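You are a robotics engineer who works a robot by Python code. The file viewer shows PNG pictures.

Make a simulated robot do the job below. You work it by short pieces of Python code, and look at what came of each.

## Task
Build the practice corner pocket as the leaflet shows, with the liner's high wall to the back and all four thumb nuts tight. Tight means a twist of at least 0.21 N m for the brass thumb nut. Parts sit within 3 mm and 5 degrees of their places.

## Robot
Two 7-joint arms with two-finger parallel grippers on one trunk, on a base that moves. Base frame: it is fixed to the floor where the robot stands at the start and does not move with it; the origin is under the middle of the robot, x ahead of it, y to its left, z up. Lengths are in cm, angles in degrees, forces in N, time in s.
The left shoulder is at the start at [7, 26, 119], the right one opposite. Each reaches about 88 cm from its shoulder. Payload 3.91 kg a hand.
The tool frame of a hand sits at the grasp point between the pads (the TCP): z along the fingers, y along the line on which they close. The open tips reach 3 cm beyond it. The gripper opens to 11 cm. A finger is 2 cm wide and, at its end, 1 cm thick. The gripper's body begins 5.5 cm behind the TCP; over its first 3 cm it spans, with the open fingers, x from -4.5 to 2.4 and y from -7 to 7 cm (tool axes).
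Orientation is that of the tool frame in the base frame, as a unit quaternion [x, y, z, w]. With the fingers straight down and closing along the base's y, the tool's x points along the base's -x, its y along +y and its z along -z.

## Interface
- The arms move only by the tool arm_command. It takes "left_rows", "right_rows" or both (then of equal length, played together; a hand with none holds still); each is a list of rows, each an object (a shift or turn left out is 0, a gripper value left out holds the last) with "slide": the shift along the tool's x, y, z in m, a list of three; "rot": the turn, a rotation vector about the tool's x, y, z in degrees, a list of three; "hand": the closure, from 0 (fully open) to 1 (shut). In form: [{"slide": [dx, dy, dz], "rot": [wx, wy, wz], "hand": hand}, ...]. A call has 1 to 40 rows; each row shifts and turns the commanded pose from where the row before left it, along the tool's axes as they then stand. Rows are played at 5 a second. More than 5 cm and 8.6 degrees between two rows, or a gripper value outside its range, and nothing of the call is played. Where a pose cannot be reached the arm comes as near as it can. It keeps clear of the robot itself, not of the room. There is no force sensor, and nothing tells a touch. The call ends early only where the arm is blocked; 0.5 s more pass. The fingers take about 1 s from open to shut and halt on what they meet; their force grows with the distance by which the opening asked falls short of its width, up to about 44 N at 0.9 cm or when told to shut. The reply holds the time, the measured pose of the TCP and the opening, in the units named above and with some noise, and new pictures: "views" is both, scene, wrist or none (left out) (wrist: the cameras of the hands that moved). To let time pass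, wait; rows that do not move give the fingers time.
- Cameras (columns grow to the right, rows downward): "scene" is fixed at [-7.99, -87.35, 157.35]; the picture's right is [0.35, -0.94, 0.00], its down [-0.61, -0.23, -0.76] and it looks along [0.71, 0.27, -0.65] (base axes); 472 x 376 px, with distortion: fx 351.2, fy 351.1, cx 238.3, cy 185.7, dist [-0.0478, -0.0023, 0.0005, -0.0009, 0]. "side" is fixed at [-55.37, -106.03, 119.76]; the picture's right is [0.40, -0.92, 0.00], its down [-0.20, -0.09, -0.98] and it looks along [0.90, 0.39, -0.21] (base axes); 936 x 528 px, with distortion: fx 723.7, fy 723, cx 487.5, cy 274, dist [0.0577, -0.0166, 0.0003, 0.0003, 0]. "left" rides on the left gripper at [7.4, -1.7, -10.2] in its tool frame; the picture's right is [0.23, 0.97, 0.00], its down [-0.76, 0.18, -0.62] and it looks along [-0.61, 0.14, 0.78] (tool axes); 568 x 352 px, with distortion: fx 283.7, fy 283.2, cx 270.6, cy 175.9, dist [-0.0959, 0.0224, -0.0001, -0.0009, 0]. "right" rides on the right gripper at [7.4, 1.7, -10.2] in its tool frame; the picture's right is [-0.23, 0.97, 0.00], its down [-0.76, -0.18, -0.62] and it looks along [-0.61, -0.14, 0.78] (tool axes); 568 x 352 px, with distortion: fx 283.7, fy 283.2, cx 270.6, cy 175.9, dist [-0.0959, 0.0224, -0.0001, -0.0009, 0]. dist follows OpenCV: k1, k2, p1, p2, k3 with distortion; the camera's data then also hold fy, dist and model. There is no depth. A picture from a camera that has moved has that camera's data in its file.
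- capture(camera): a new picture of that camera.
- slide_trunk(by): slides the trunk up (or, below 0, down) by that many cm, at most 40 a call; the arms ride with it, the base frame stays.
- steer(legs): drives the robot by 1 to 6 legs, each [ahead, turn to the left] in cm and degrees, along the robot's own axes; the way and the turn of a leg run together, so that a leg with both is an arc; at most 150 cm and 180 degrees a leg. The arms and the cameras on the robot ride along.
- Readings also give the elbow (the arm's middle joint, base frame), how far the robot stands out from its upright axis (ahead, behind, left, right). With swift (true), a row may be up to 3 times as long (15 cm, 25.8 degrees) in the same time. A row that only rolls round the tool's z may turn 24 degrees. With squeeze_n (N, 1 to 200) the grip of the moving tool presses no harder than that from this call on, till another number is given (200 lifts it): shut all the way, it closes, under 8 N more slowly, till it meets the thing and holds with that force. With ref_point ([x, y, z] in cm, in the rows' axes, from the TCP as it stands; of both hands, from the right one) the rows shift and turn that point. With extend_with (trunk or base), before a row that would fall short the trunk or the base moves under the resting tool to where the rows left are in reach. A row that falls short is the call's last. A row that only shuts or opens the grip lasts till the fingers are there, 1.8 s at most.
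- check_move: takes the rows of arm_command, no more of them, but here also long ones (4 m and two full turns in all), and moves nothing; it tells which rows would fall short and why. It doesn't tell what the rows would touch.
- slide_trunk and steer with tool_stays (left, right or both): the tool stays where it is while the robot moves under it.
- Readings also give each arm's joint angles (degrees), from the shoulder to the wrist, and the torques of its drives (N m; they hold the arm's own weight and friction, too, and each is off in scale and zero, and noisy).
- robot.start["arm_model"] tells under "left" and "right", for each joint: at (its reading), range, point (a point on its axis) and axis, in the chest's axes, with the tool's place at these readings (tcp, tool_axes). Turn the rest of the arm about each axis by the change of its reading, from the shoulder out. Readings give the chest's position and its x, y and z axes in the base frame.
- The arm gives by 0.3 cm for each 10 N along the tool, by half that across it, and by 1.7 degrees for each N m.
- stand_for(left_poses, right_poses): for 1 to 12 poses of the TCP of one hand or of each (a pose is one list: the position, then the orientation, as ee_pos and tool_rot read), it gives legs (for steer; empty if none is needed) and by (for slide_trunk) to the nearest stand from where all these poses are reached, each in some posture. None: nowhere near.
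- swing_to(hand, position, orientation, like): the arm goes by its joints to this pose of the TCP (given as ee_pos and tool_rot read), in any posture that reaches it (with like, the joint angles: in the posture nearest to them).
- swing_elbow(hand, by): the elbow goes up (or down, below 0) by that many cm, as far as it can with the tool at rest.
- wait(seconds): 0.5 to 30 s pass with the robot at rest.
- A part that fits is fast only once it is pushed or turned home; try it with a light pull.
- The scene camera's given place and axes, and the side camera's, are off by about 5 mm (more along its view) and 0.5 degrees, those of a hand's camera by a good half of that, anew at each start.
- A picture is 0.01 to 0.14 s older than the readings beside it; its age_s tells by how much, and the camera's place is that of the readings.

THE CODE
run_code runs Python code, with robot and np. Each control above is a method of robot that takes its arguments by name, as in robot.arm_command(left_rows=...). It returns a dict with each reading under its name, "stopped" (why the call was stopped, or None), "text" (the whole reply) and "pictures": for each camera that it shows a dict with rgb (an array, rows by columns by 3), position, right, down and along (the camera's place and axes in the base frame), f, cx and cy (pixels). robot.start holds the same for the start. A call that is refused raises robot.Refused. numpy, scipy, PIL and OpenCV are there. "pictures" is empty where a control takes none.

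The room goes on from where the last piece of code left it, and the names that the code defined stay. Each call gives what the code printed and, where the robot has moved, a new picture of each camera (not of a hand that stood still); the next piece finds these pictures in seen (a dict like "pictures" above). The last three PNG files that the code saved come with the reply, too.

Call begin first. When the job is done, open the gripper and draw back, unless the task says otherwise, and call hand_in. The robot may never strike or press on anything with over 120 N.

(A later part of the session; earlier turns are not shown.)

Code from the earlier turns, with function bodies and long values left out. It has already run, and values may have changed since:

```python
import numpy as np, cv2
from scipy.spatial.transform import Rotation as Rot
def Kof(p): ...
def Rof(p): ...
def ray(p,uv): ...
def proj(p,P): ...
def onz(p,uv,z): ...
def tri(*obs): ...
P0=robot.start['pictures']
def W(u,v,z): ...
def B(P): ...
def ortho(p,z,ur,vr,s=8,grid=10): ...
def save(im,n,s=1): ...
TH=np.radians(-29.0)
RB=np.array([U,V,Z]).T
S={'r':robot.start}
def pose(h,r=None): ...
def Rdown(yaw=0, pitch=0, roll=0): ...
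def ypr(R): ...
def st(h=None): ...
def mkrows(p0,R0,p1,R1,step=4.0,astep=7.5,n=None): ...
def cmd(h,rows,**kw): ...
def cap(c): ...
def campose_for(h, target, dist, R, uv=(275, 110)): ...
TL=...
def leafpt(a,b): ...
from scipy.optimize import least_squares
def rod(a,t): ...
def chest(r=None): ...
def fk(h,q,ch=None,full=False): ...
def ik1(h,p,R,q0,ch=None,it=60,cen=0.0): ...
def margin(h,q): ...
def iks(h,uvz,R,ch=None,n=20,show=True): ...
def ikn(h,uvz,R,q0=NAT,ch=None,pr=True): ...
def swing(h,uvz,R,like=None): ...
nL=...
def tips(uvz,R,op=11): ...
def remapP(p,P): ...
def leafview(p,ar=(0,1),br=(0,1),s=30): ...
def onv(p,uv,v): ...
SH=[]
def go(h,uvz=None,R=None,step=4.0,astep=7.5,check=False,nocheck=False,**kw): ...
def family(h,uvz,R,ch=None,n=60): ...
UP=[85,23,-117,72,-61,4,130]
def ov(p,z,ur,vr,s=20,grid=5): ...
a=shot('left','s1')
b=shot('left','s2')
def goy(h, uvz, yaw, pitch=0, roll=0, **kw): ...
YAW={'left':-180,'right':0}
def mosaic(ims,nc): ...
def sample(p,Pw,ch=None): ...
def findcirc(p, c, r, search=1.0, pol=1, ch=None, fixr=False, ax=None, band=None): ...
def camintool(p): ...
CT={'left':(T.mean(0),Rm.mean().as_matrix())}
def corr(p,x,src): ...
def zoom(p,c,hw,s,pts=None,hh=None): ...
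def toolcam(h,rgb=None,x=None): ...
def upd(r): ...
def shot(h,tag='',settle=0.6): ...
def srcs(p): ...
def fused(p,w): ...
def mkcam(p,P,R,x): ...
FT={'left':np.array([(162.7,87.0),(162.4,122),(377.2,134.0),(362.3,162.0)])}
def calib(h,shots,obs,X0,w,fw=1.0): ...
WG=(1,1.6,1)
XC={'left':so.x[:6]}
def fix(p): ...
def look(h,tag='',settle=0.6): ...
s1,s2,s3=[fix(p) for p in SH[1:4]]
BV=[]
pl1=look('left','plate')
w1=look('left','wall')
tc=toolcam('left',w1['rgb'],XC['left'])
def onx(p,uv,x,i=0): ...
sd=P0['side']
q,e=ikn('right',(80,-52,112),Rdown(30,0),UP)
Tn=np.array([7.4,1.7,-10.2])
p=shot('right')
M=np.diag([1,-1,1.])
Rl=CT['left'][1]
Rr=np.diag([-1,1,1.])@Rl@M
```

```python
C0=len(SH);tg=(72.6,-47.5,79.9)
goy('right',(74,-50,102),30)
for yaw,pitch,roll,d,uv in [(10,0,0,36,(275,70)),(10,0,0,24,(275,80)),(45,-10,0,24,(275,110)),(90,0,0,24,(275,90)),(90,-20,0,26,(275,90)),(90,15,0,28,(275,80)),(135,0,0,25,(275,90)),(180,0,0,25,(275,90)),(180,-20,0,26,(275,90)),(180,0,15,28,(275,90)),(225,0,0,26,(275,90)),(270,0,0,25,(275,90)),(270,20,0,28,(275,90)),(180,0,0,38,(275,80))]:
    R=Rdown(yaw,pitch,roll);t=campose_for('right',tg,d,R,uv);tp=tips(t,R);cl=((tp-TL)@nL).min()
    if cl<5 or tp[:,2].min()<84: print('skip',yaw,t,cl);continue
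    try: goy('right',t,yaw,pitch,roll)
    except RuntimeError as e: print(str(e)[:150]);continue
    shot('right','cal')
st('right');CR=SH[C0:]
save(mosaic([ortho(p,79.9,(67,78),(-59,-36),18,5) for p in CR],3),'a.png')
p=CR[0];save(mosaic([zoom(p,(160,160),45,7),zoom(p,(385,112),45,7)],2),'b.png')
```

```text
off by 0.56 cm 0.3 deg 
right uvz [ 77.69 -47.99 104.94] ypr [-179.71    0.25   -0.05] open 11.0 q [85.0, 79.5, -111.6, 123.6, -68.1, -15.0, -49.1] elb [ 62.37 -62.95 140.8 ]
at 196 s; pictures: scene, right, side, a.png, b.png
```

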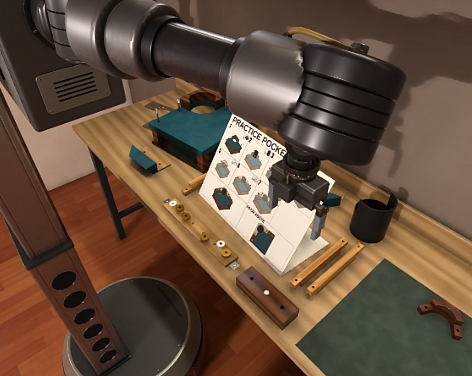

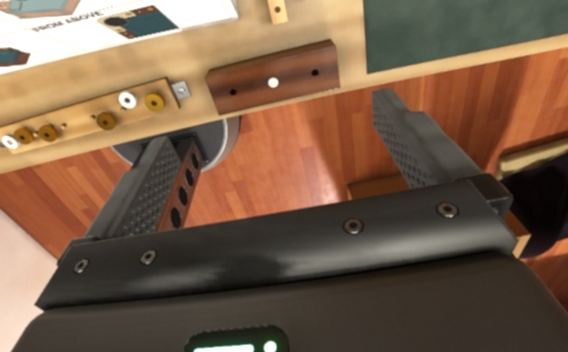

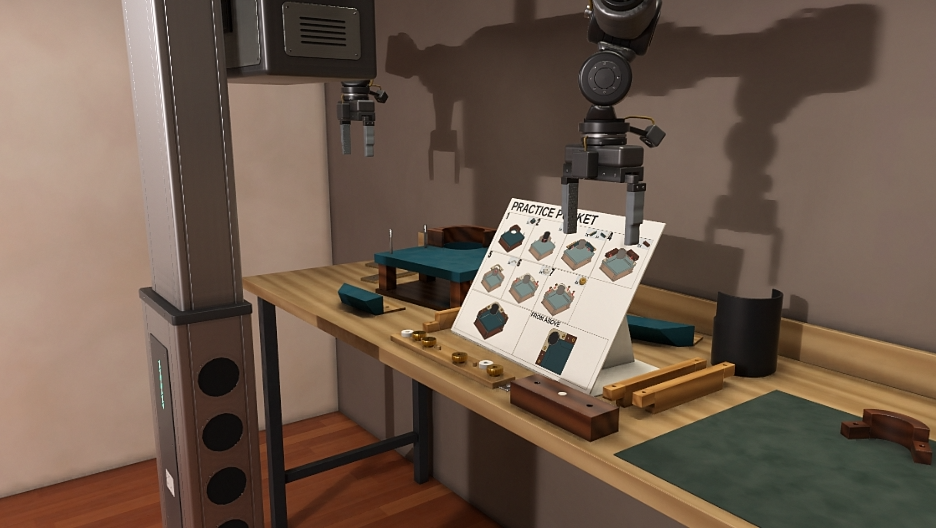

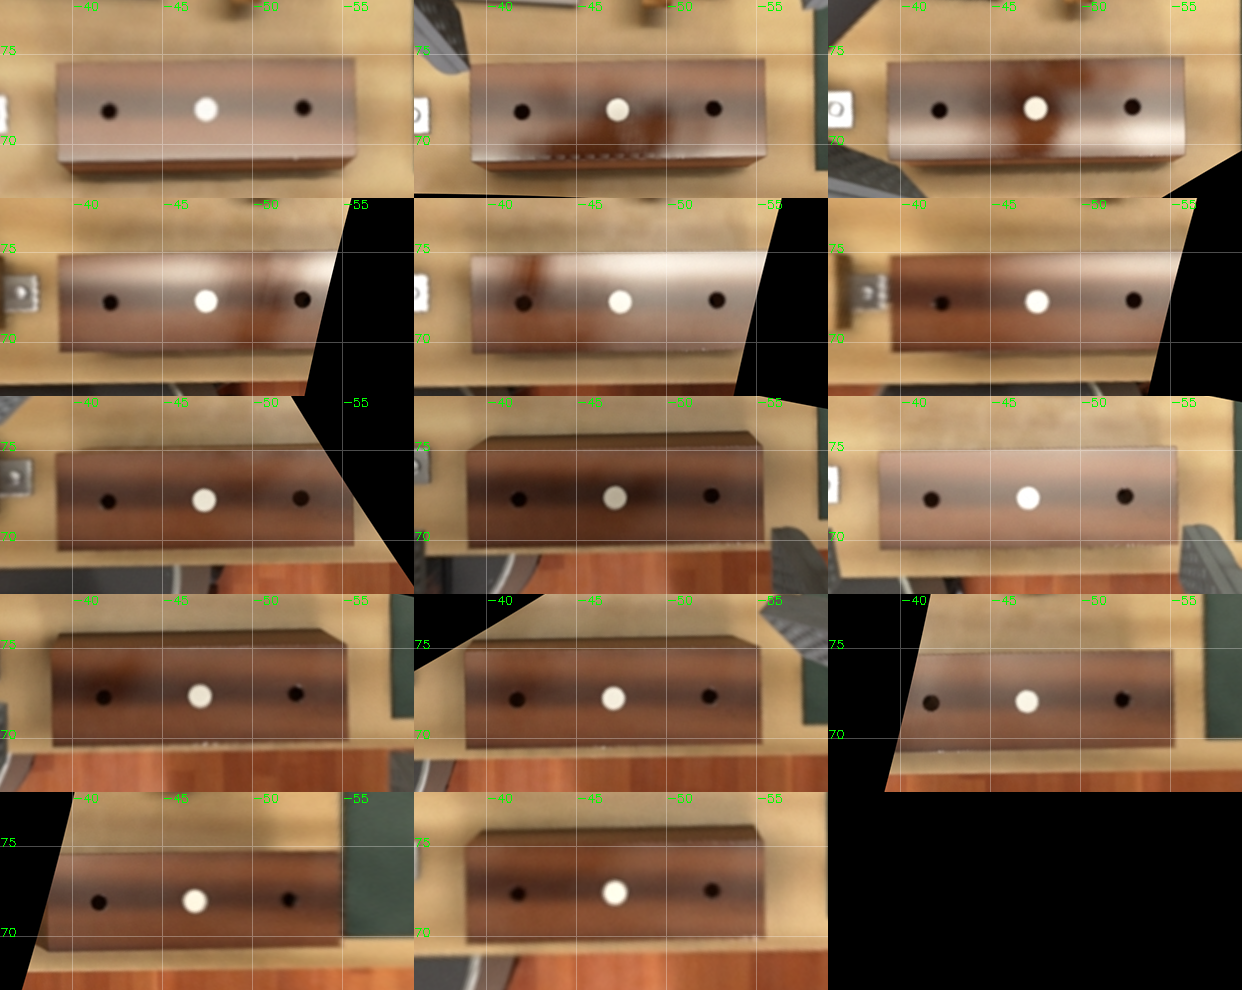

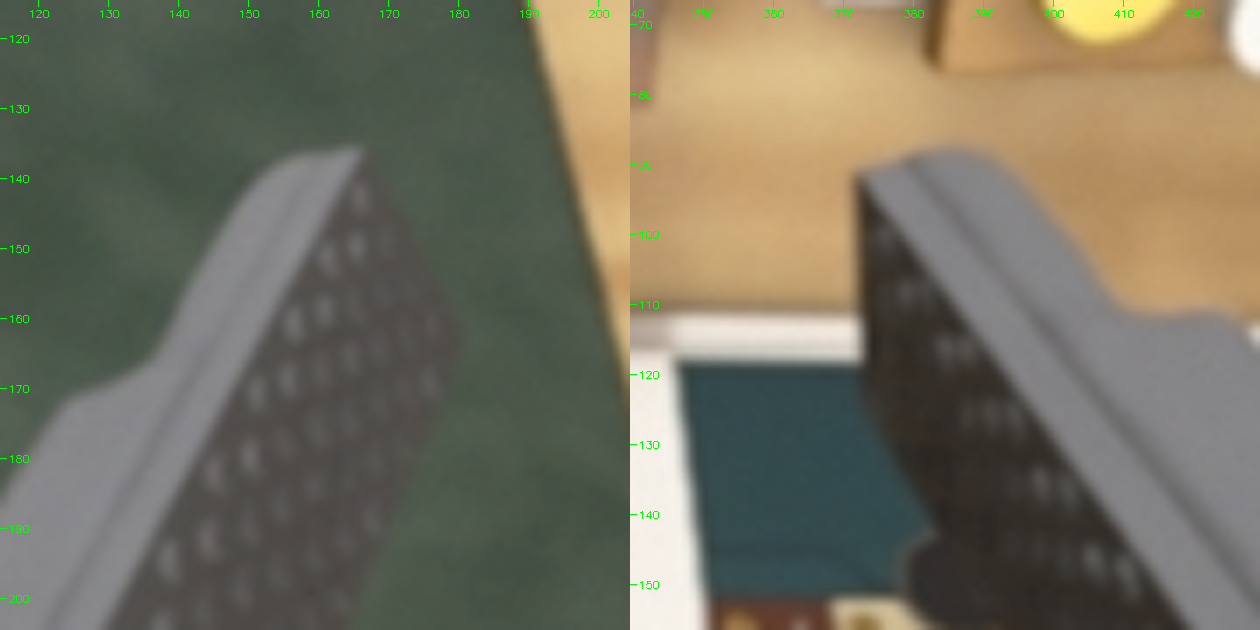

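```python
obsR=[]
for i,p in enumerate(CR):
    for j,(c,rr,pol) in enumerate([((72.0,-41.8,79.9),0.47,1),((72.1,-47.2,79.9),0.65,-1),((72.2,-52.6,79.9),0.47,1)]):
        f=findcirc(p,c,rr,0.9,pol=pol);obsR.append((i,j,f['uv']))
FT['right']=np.array([(166.2,135.3),(180.8,163.0),(371.4,91.0),(372.5,124)])
so=calib('right',CR,obsR,[72,-41.8,79.9,72.1,-47.2,79.9,72.2,-52.6,79.9],WG);XC['right']=so.x[:6]
print(np.abs(so.fun[:len(obsR)*2]).max())
save(ortho(fix(CR[-1]),0,(-80,100),(-160,60),4,20),'a.png')
```

```text
(1, 1.6, 1) [  0.14   0.22  -0.07  -0.06  -0.02  -0.24   0.96   3.01  72.02 -41.8   79.64  72.1  -47.22  79.69  72.17 -52.65  79.63] rms 0.36 last 0.31 ft [ 0.27  0.19  0.03 -0.08 -0.06 -0.05 -0.25  0.31]
1.0333394710140738
at 196 s; pictures: a.png
```

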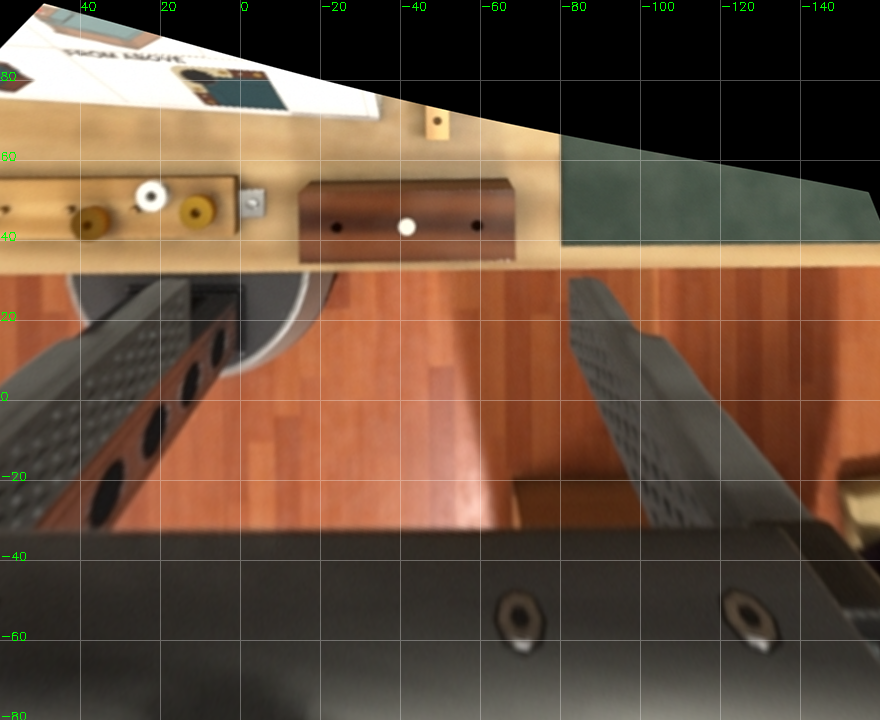

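```python
goy('right',(82,-55,112),90)
r=upd(robot.steer(legs=[[11,0]]));st()
LN=[]
for t,yaw in [((106,-52,110),30),((107,-58,103),90),((108,-48,110),150),((110,-32,112),100)]:
    goy('right',t,yaw);LN.append(look('right','liner'))
st('right')
save(mosaic([p['rgb'][:220] for p in LN],2),'a.png',1.25)
```

```text
left uvz [ 98.79  45.06 112.26] ypr [179.57   0.03  -0.11] open 11.0 q [103.8, 67.0, -118.0, 115.1, -74.2, -1.6, -43.6] elb [ 81.82  59.6  145.46]
right uvz [ 92.95 -55.06 112.22] ypr [89.83 -0.17 -0.3 ] open 11.0 q [90.2, 83.1, -98.8, 111.7, -82.0, -3.4, 28.3] elb [ 71.4  -63.67 142.22]
robot uv [57.11  0.03] head -0.6 chest 142.71 t 201.2 [51.4, 28.4, 67.5, 70.0]
right uvz [109.89 -31.78 112.11] ypr [99.94  0.04  0.25] open 11.0 q [100.2, 39.2, -114.6, 99.0, -71.0, 5.1, 48.8] elb [ 94.73 -48.38 146.18]
at 212 s; pictures: scene, right, left, side, a.png
```

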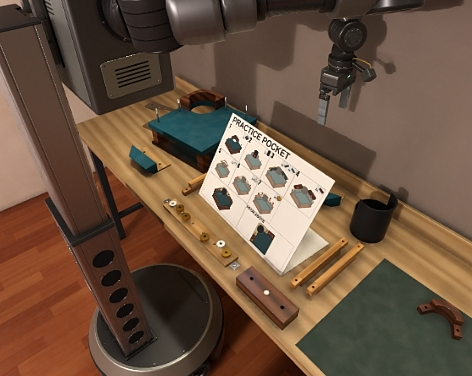

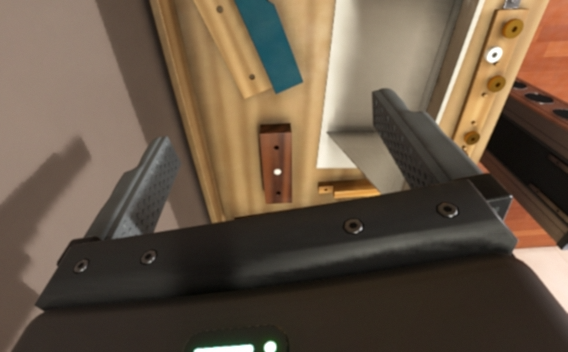

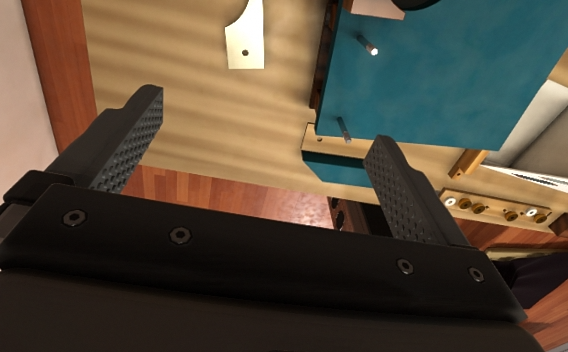

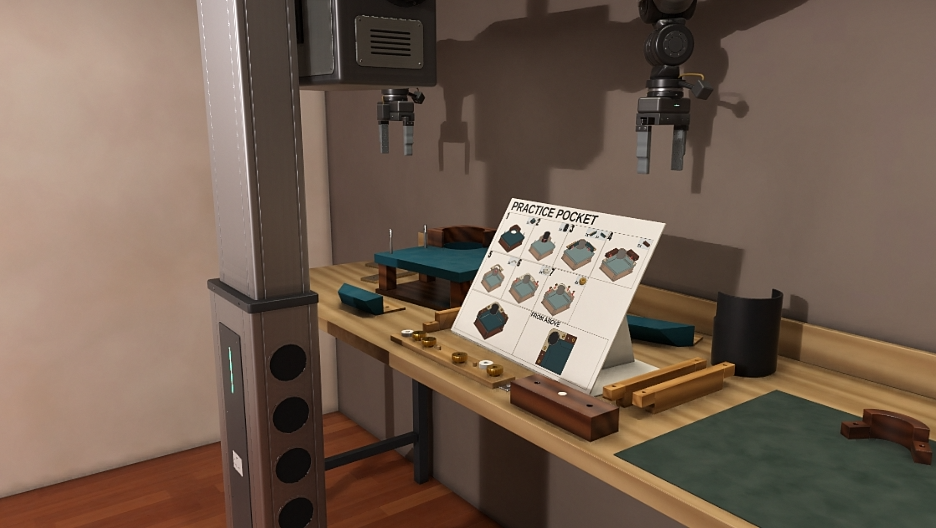

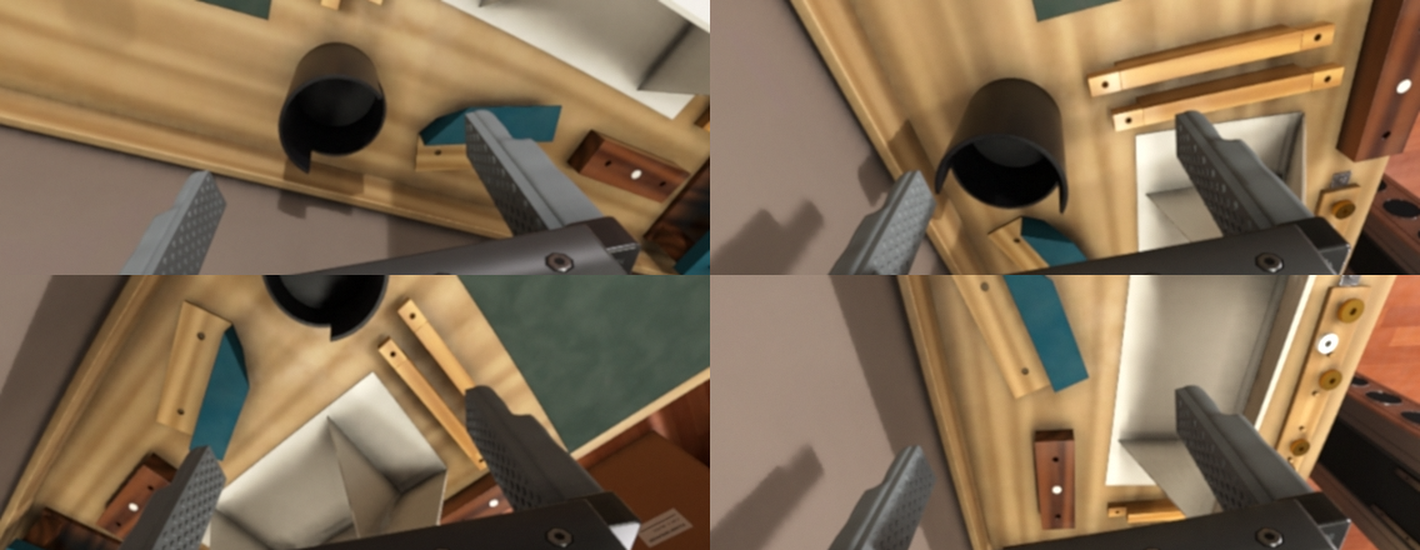

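```python
def gam(p,g=0.5):
    q=dict(p);q['rgb']=(255*(p['rgb']/255.)**g).astype('u1');return q
save(mosaic([zoom(gam(LN[0]),(266,86),60,5),zoom(gam(LN[1]),(234,118),60,5),zoom(gam(LN[2]),(260,30),60,5),zoom(gam(P0['side']),(748,332),60,5)],2),'a.png')
```

```text
at 212 s; pictures: a.png
```

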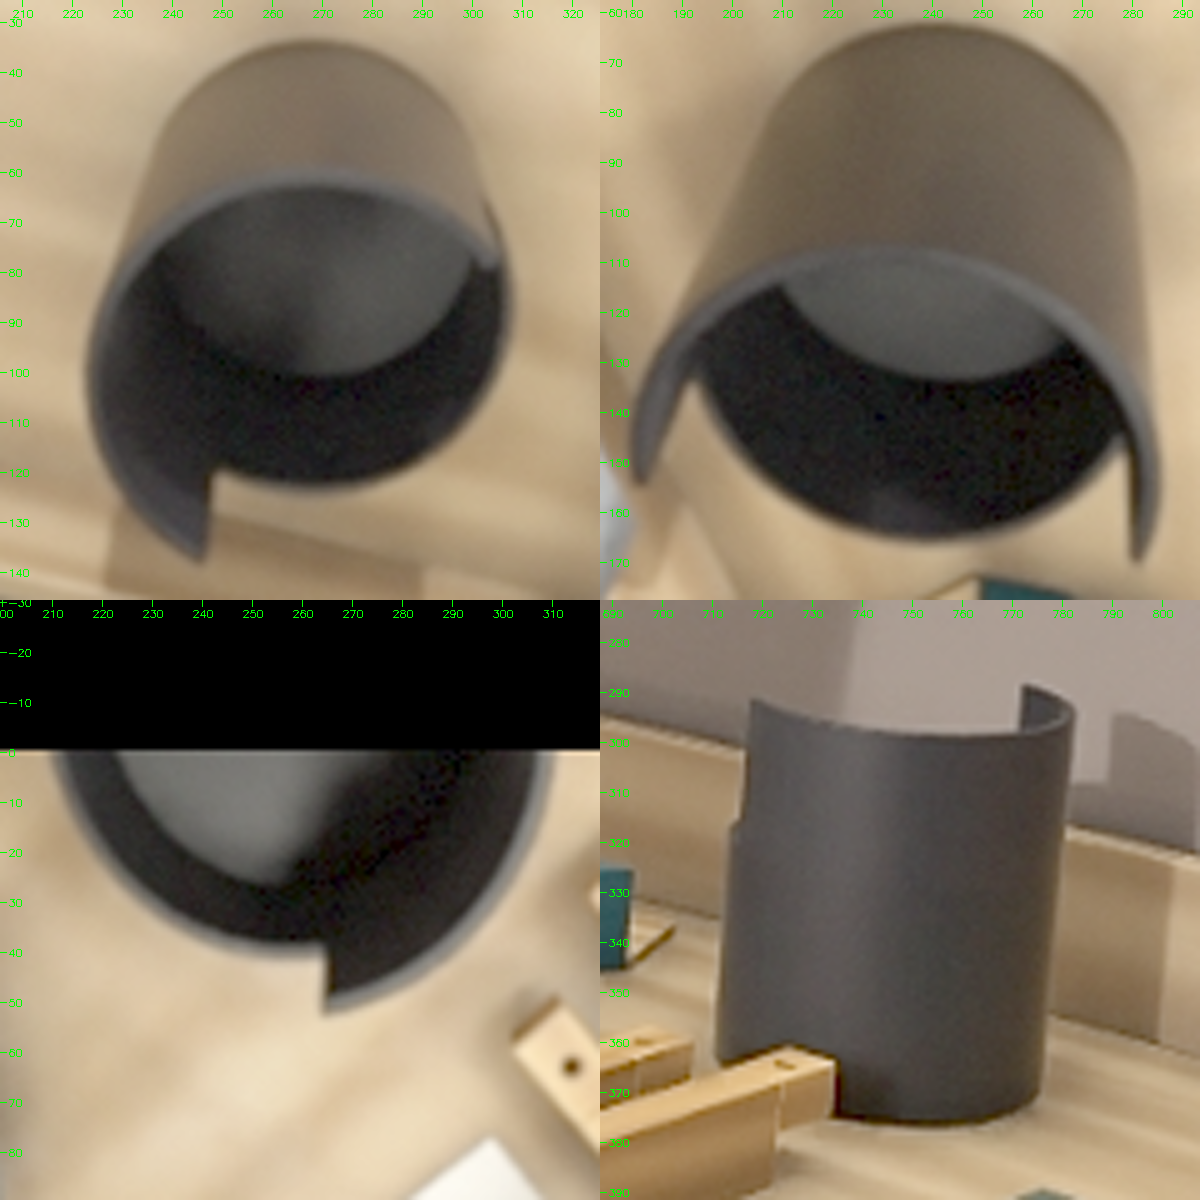

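```python
E1,e=tri((LN[0],(245.5,137.5)),(LN[1],(181.5,153.5)));print(B(E1),e)
E2,e=tri((LN[0],(303,78.5)),(LN[1],(281,169.3)),(LN[2],(264.3,50.5)));print(B(E2),e)
def circpts(c,r,z,a0=0,a1=360,n=60):
    a=np.radians(np.linspace(a0,a1,n));return np.array([W(c[0]+r*np.cos(t),c[1]+r*np.sin(t),z) for t in a])
def fitcirc3(obs,x0):
    # obs: (p,uv,zkey) ; x=[u,v,r,z...]
    def res(x): return np.array([np.linalg.norm(B(onz(p,uv,x[3+k]))[:2]-x[:2])-x[2] for p,uv,k in obs])
    so=least_squares(res,x0);print(so.x,so.fun);return so.x
top=[(LN[0],uv,0) for uv in [(268,58.5),(250,61.5),(232,77),(222.5,98),(227,119),(290,65)]]+[(LN[1],uv,0) for uv in [(230,105.5),(200,114),(180,143),(260,113),(285.5,152)]]+[(LN[2],uv,0) for uv in [(310,1),(300,27),(280,47)]]
low=[(LN[0],uv,1) for uv in [(268,124),(290,117),(308.5,87)]]+[(LN[1],uv,1) for uv in [(238,166.5),(210,158),(265,159)]]+[(LN[2],uv,1) for uv in [(210,1),(230,32),(255,42)]]
bot=[(LN[0],uv,2) for uv in [(268,33.5),(245,41),(292,44)]]+[(LN[1],uv,2) for uv in [(240,62),(215,70),(268,73)]]
x=fitcirc3(top+low+bot,[111,-51,5.3,89,85,76.1])
m=(B(E1)+B(E2))/2;d=B(E1)-B(E2);print('high wall dir',np.degrees(np.arctan2(-d[0],d[1])),[np.degrees(np.arctan2(*(B(E)[:2]-x[:2])[::-1])) for E in (E1,E2)])
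```

```text
[117.28 -51.82  89.68] [0.05, 0.05]
[108.05 -47.5   89.73] [0.09, 0.09, 0.05]
[112.34 -50.33   5.32  89.48  84.35  76.31] [-0.    0.03 -0.15  0.02  0.01 -0.1   0.03 -0.07 -0.03  0.1   0.01 -0.04 -0.05  0.08 -0.05 -0.15  0.02  0.01  0.1  -0.08  0.02  0.09  0.16 -0.01  0.15 -0.11
 -0.01  0.12 -0.06]
high wall dir -115.09341333670332 [np.float64(-16.781945912992178), np.float64(146.56656742823546)]
at 212 s; pictures: none, as the robot has not moved
```

```python
def grip(h,opening,sq=None,**kw):
    if sq is not None: kw['squeeze_n']=sq
    r=cmd(h,[{'hand':float(np.clip(1-opening/11,0,1))}],**kw);return r[h+'_opening']
goy('left',(84,48,122),-150)
r=upd(robot.slide_trunk(by=-0.1))
goy('right',(107,-52,116),155)
r=upd(robot.slide_trunk(by=-10));st()
LC=np.array([112.35,-50.33]);LA=-115.1
g=LC+5.1*np.array([np.cos(np.radians(LA)),np.sin(np.radians(LA))])
goy('right',(*g,102),LA+270);a=look('right')
goy('right',(*g,96),LA+270);b=look('right');st('right')
save(mosaic([ortho(gam(p),89.6,(104,120),(-58,-42),40,1) for p in (a,b)],2),'a.png')
```

```text
Traceback (most recent call last):
  File "code41", line 5, in <module>
    goy('left',(84,48,122),-150)
    ~~~^^^^^^^^^^^^^^^^^^^^^^^^^
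  File "code22", line 7, in goy
    r=go(h,p0+(uvz-p0)*i/n,Rdown(y0+(yaw-y0)*i/n,pitch,roll),**kw);YAW[h]=y0+(yaw-y0)*i/n
  File "code19", line 8, in go
    if 'short' in c: raise RuntimeError('go %s %s: '%(h,uvz)+c)
                     ^^^^^^^^^^^^^^^^^^^^^^^^^^^^^^^^^^^^^^^^^^
RuntimeError: go left [ 84.  48. 122.]: left hand would fall short: row 4, 5 (row 4: joint 3, 5 at its end (1 is at the shoulder); short by 2.4 cm and 4.0 degrees; another posture of the arm reaches the last pose; with extend_with the robot looks for a place from which the rows are in reach)
at 212 s; pictures: scene, side
```

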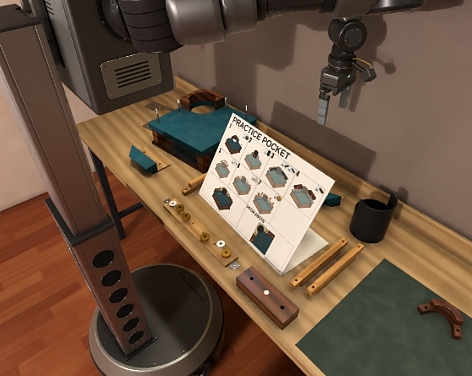

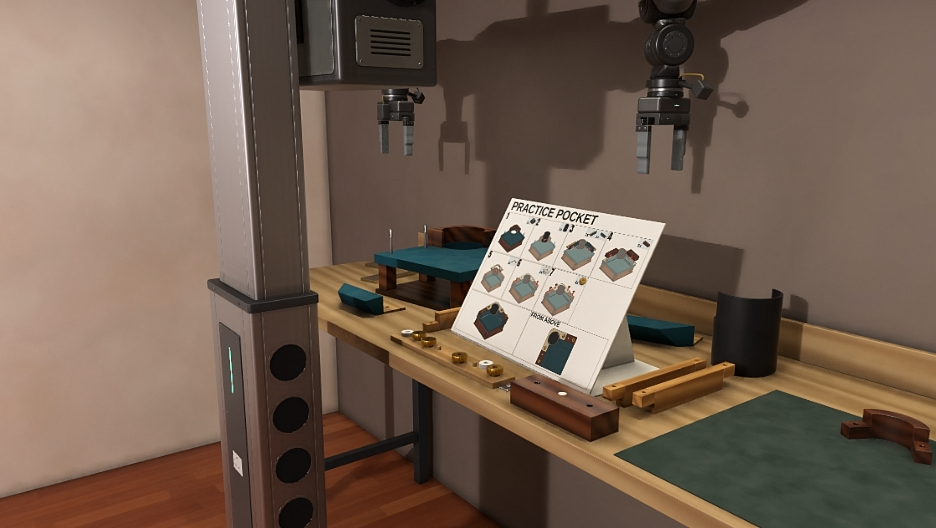

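```python
goy('left',(90,48,116),-150)
goy('right',(107,-52,116),155)
r=upd(robot.slide_trunk(by=-10));st()
LC=np.array([112.35,-50.33]);LA=-115.1
g=LC+5.1*np.array([np.cos(np.radians(LA)),np.sin(np.radians(LA))])
goy('right',(*g,102),LA+270);a=look('right')
goy('right',(*g,96),LA+270);b=look('right');st('right')
save(mosaic([ortho(gam(p),89.6,(104,120),(-58,-42),40,1) for p in (a,b)],2),'a.png')
```

```text
left uvz [ 89.91  48.07 105.98] ypr [-150.08   -0.     -0.11] open 11.0 q [123.4, 81.8, -127.9, 130.2, -83.5, 0.4, -12.9] elb [ 72.14  62.67 135.75]
right uvz [107.29 -52.11 106.33] ypr [155.    -0.41  -0.21] open 11.0 q [112.8, 58.2, -128.4, 89.4, -71.2, 11.7, -36.0] elb [ 84.96 -57.43 139.5 ]
robot uv [57.08  0.03] head -0.6 chest 132.76 t 217.3 [58.8, 28.4, 70.5, 64.7]
right uvz [110.12 -54.73  96.15] ypr [154.9   -0.1   -0.05] open 11.0 q [93.9, 53.8, -122.7, 71.8, -62.2, 11.0, -45.1] elb [ 88.21 -55.62 132.77]
at 220 s; pictures: scene, right, left, side, a.png
```

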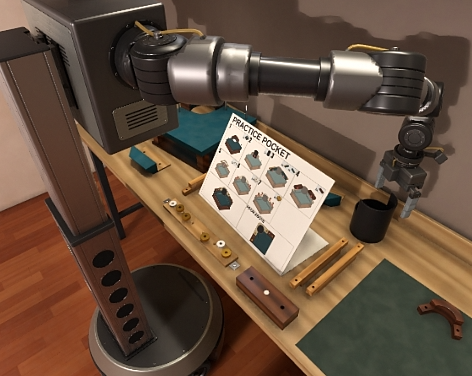

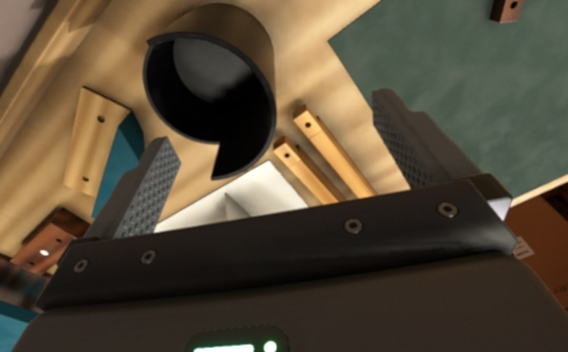

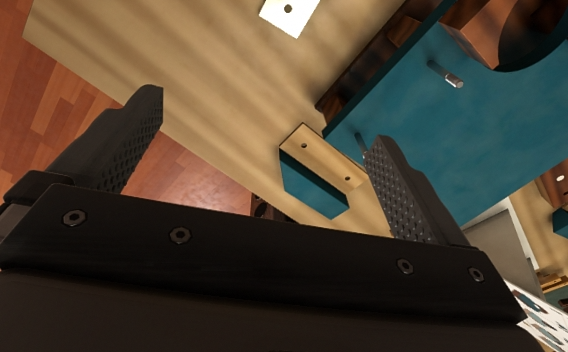

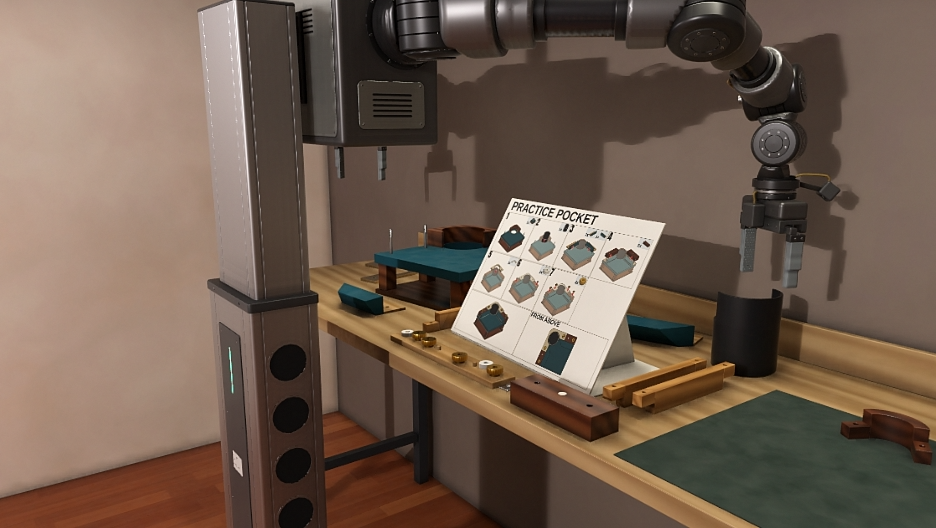

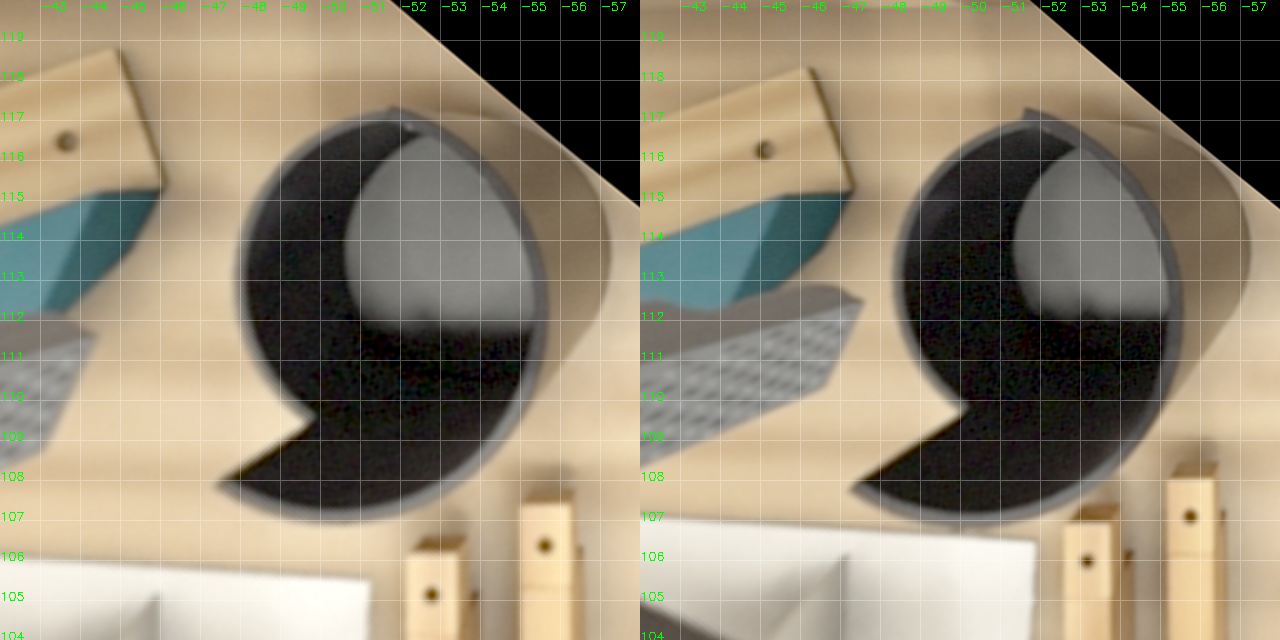

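```python
def fpose(h,settle=0.5):
    p=shot(h,'fp',settle);SH.pop();P,R=fused(p,WG);S['last']=fix(p);return P,R
def rel(h,d=(0,0,0),rv=(0,0,0),step=1.0,astep=5,R0=None,**kw):
    # d, rv in bench axes (cm, deg)
    p0,Rm=pose(h);R0=Rm if R0 is None else R0
    R1=Rot.from_rotvec(np.radians(RB@np.array(rv,float))).as_matrix()@R0
    return cmd(h,mkrows(p0,R0,p0+W(*d),R1,step,astep),**kw)
def gop(h,uvz,R,tol=0.07,atol=0.25,step=2.0,it=3,pr=True,**kw):
    for i in range(it+1):
        P,Rm=fpose(h);e=W(*uvz)-P;a=np.degrees(Rot.from_matrix(R@Rm.T).as_rotvec())
        if (np.linalg.norm(e)<tol*1.6 and np.linalg.norm(a)<atol) or i==it: break
        rows=mkrows(P,Rm,W(*uvz),R,step,5)
        if np.linalg.norm(e)>1:
            c=robot.check_move(**{h+'_rows':rows[:40]})['text']
            if 'short' in c: raise RuntimeError(c)
        r=cmd(h,rows,**kw)
        if r['stopped']: break
    if pr: print('gop',h,B(P),ypr(Rm),'err',B(e),i)
    return P,Rm
def tq(h): return np.array(S['r'][h+'_joint torques'])
print(grip('right',3.0))
R=Rdown(154.9)
gop('right',(110.07,-54.96,94.5),R)
gop('right',(110.07,-54.96,91.1),R,step=1)
a=S['last']
print(grip('right',0,sq=40));b=look('right');print(S['r']['right_opening'])
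save(mosaic([a['rgb'][:240],b['rgb'][:240]],1),'a.png',2)
```

```text
3.04
gop right [110.16 -54.9   94.62] [154.93  -0.2   -0.1 ] err [-0.09 -0.06 -0.12] 3
gop right [110.13 -54.92  91.04] [154.92   0.35  -0.22] err [-0.06 -0.04  0.06] 3
0.57
0.56
at 231 s; pictures: scene, right, side, a.png
```

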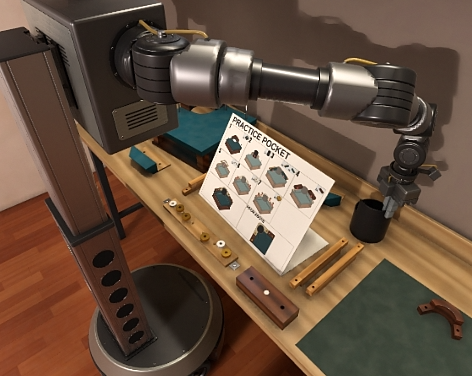

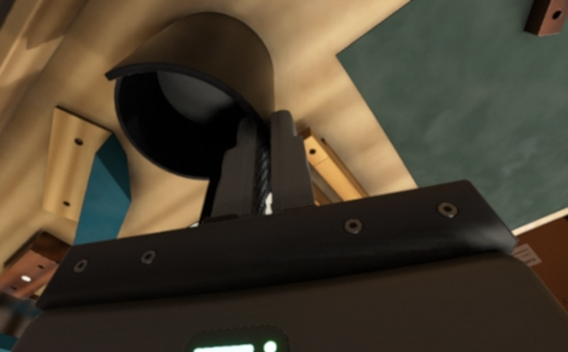

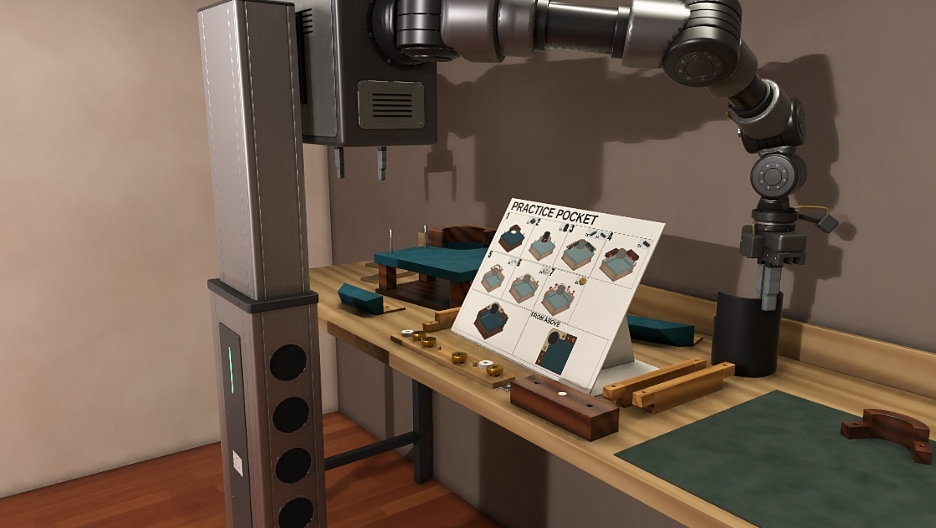

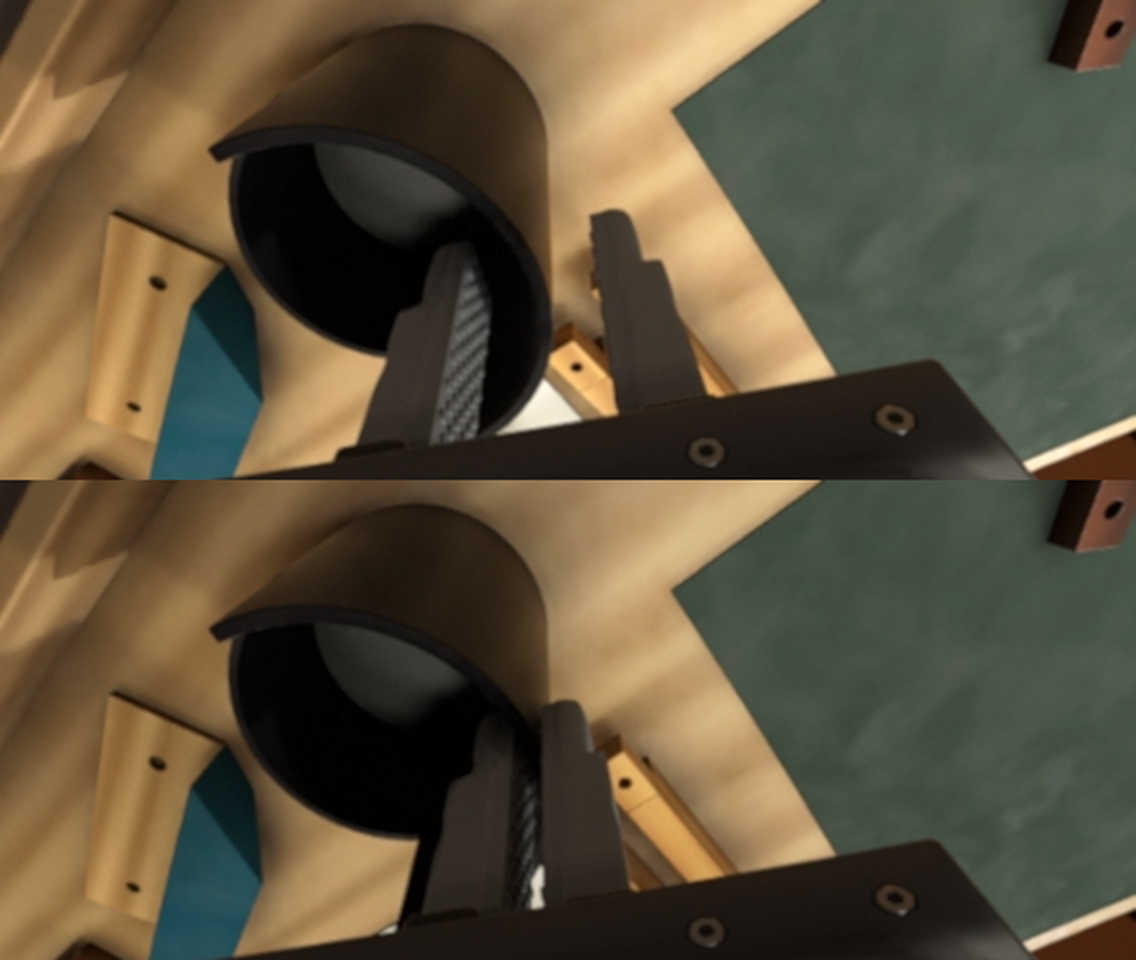

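```python
G0=b
rel('right',(0,0,3),step=1);c=look('right')
go('right',(108,-55,108),step=2.5);d=look('right');st('right')
def edges(p): 
    g=cv2.GaussianBlur(gam(p)['rgb'].mean(2).astype('u1'),(3,3),0);return cv2.Canny(g,15,40)
def overlay(p,q,s=2.4):
    im=cv2.resize(gam(q,0.7)['rgb'],None,fx=s,fy=s,interpolation=cv2.INTER_CUBIC)
    ys,xs=np.nonzero(edges(p))
    for x,y in zip(xs,ys): im[int((y+.5)*s),int((x+.5)*s)]=(255,0,0)
    return im
save(overlay(b,d,4)[:880,300:1400],'a.png')
```

```text
right uvz [108.41 -55.   108.15] ypr [154.9    0.46  -0.15] open 0.56 q [108.9, 58.8, -119.8, 80.2, -78.6, 12.1, -45.2] elb [ 85.14 -57.42 138.89]
at 235 s; pictures: scene, right, side, a.png
```

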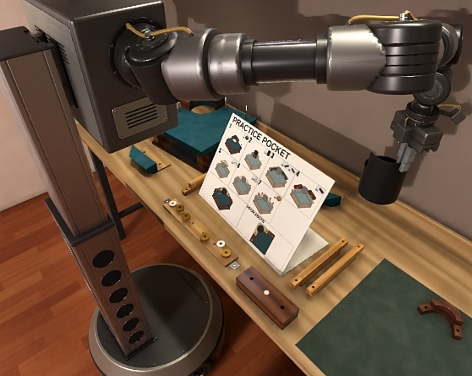

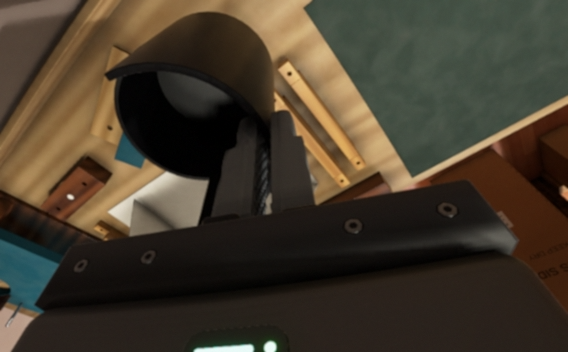

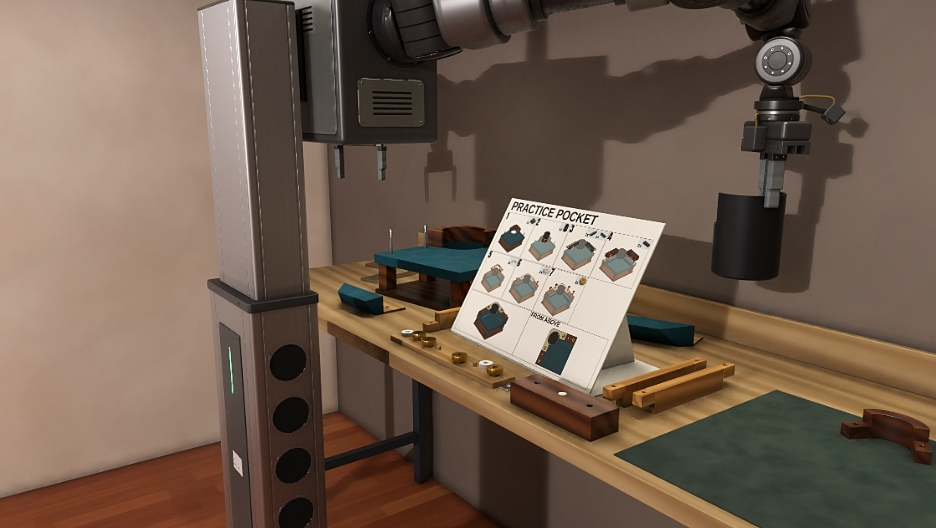

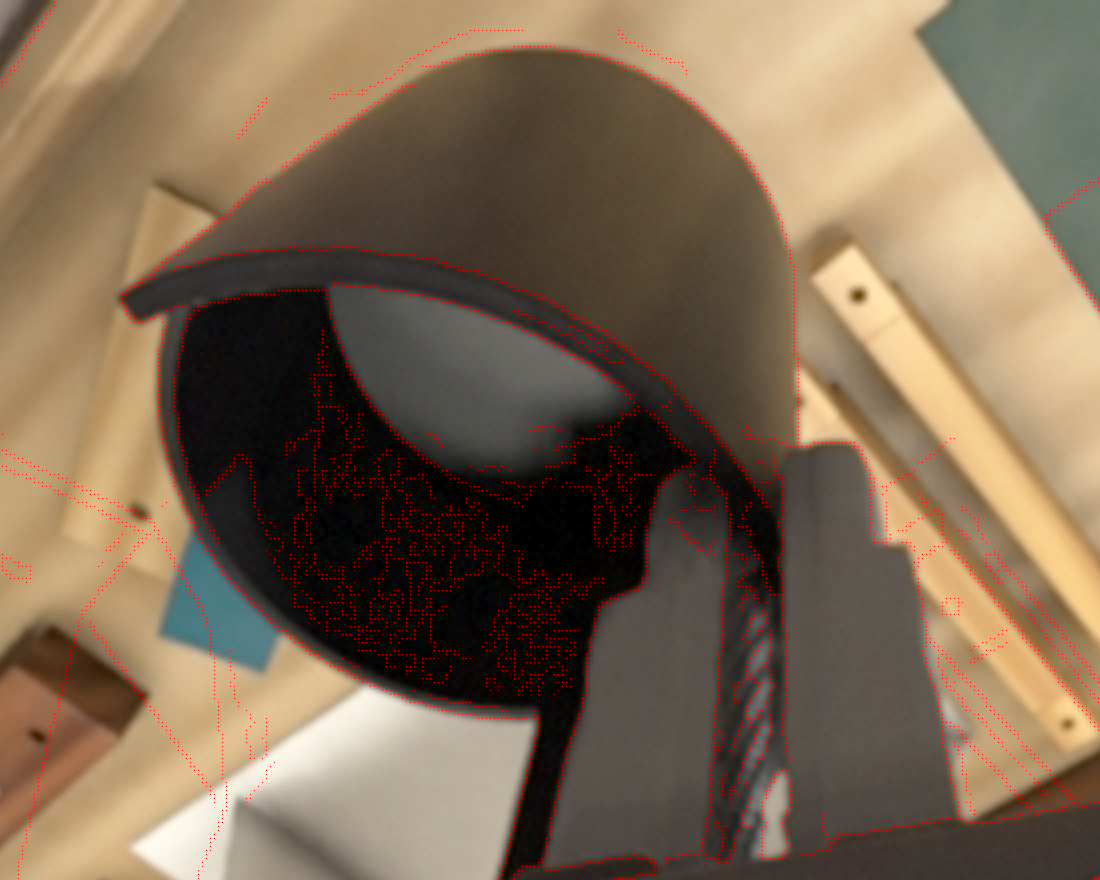

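```python
r=upd(robot.slide_trunk(by=10))
goy('right',(98,-50,124),200,step=3,astep=6)
goy('right',(92,-38,124),270,step=3,astep=6)
st()
def rob():
    c,Rc=chest();return B(c)[:2],np.degrees(np.arctan2(Rc[1,0],Rc[0,0])-TH)
def drive(legs):
    h0=rob()[1];r=upd(robot.steer(legs=legs));upd(robot.wait(seconds=1));dh=rob()[1]-h0
    for h in YAW: YAW[h]+=dh
    print('robot',rob())
def drive_to(u,v,hd,ub=27):
    (u0,v0),h0=rob();back=(u0-ub)/np.cos(np.radians(h0));u1=ub;v1=v0-back*np.sin(np.radians(h0))
    a=np.degrees(np.arctan2(v-v1,u-u1));drive([[-back,0],[0,a-h0]])
    (u0,v0),h0=rob();a=np.degrees(np.arctan2(v-v0,u-u0));d=np.hypot(u-u0,v-v0)
    drive(([[0,a-h0]] if abs(a-h0)>2 else [])+[[d,0],[0,hd-a]])
```

```text
left uvz [ 89.96  47.91 116.  ] ypr [-150.08    0.11   -0.12] open 11.0 q [122.7, 81.9, -127.9, 130.1, -83.1, -0.1, -13.0] elb [ 72.19  62.81 145.57]
right uvz [ 92.32 -38.21 123.78] ypr [-89.92  -0.35   0.08] open 0.56 q [131.5, 61.5, -126.3, 140.5, -76.1, 12.7, -105.7] elb [ 80.22 -58.62 154.79]
robot uv [57.08  0.03] head -0.6 chest 143.01 t 241.6 [40.8, 28.4, 70.5, 65.5]
at 242 s; pictures: scene, right, left, side
```

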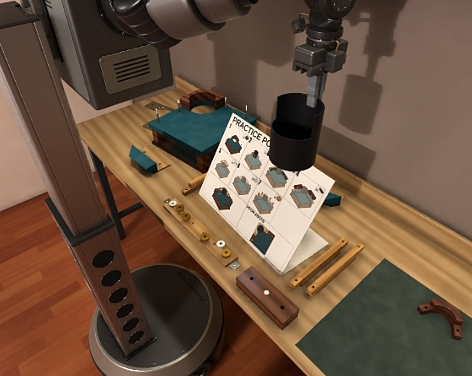

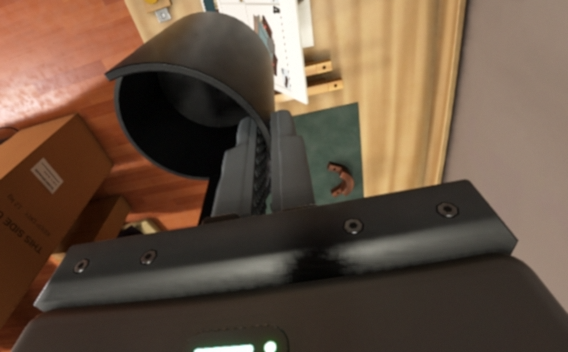

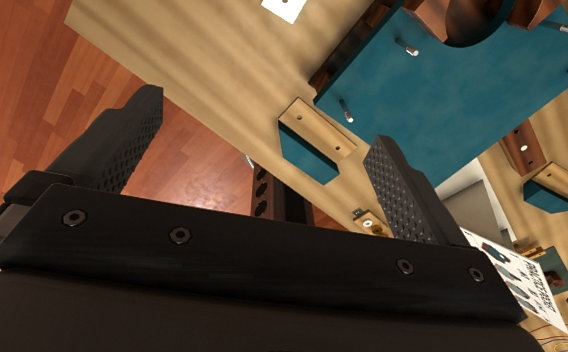

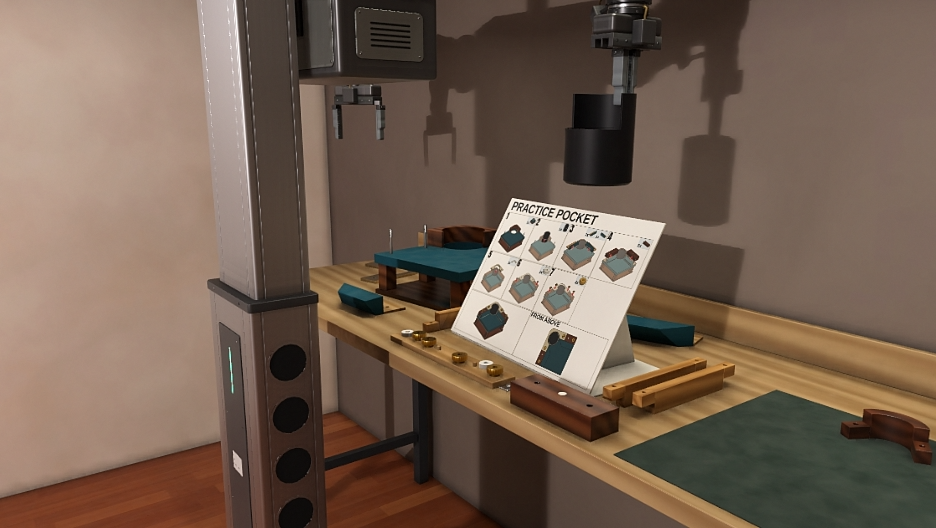

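```python
drive_to(56,22,20);st()
Rp=Rdown(323.1)
Lc_t=G0['Rt'].T@(W(112.25,-50.3,89.6)-G0['tcp']);print(Lc_t)
for z in (112,103,92):
    t=B(W(110.15,31.5,z-1.4)-Rp@Lc_t);ikn('right',t,Rp,S['r']['right_joint angles'])
```

```text
robot (array([26.67,  0.03]), np.float64(35.9039875583559))
robot (array([55.82, 21.05]), np.float64(19.275809879178393))
left uvz [ 70.74  77.61 116.02] ypr [-130.61    0.07   -0.25] open 11.0 q [122.4, 81.9, -127.6, 130.1, -83.1, -0.1, -12.9] elb [ 48.7   85.14 145.73]
right uvz [101.51  -2.95 123.83] ypr [-70.49   0.07   0.09] open 0.56 q [131.2, 61.1, -126.2, 140.6, -76.3, 12.5, -105.3] elb [ 97.23 -25.67 155.25]
robot uv [55.69 20.89] head 19.5 chest 143.02 t 251.4 [40.9, 28.4, 70.5, 65.4]
[-0.03 -5.08  1.44]
right [  99.   -1. -122.   70.  -62.   19. -140.] e0.01 m22 elb [105.23  14.59 147.56]
right [  88.   -3. -123.   61.  -60.   13. -145.] e0.02 m20 elb [104.83  15.79 140.12]
right [  74.  -10. -131.   39.  -53.   17. -153.] e0.03 m13 elb [100.87  18.95 131.05]
at 251 s; pictures: scene, right, left, side
```

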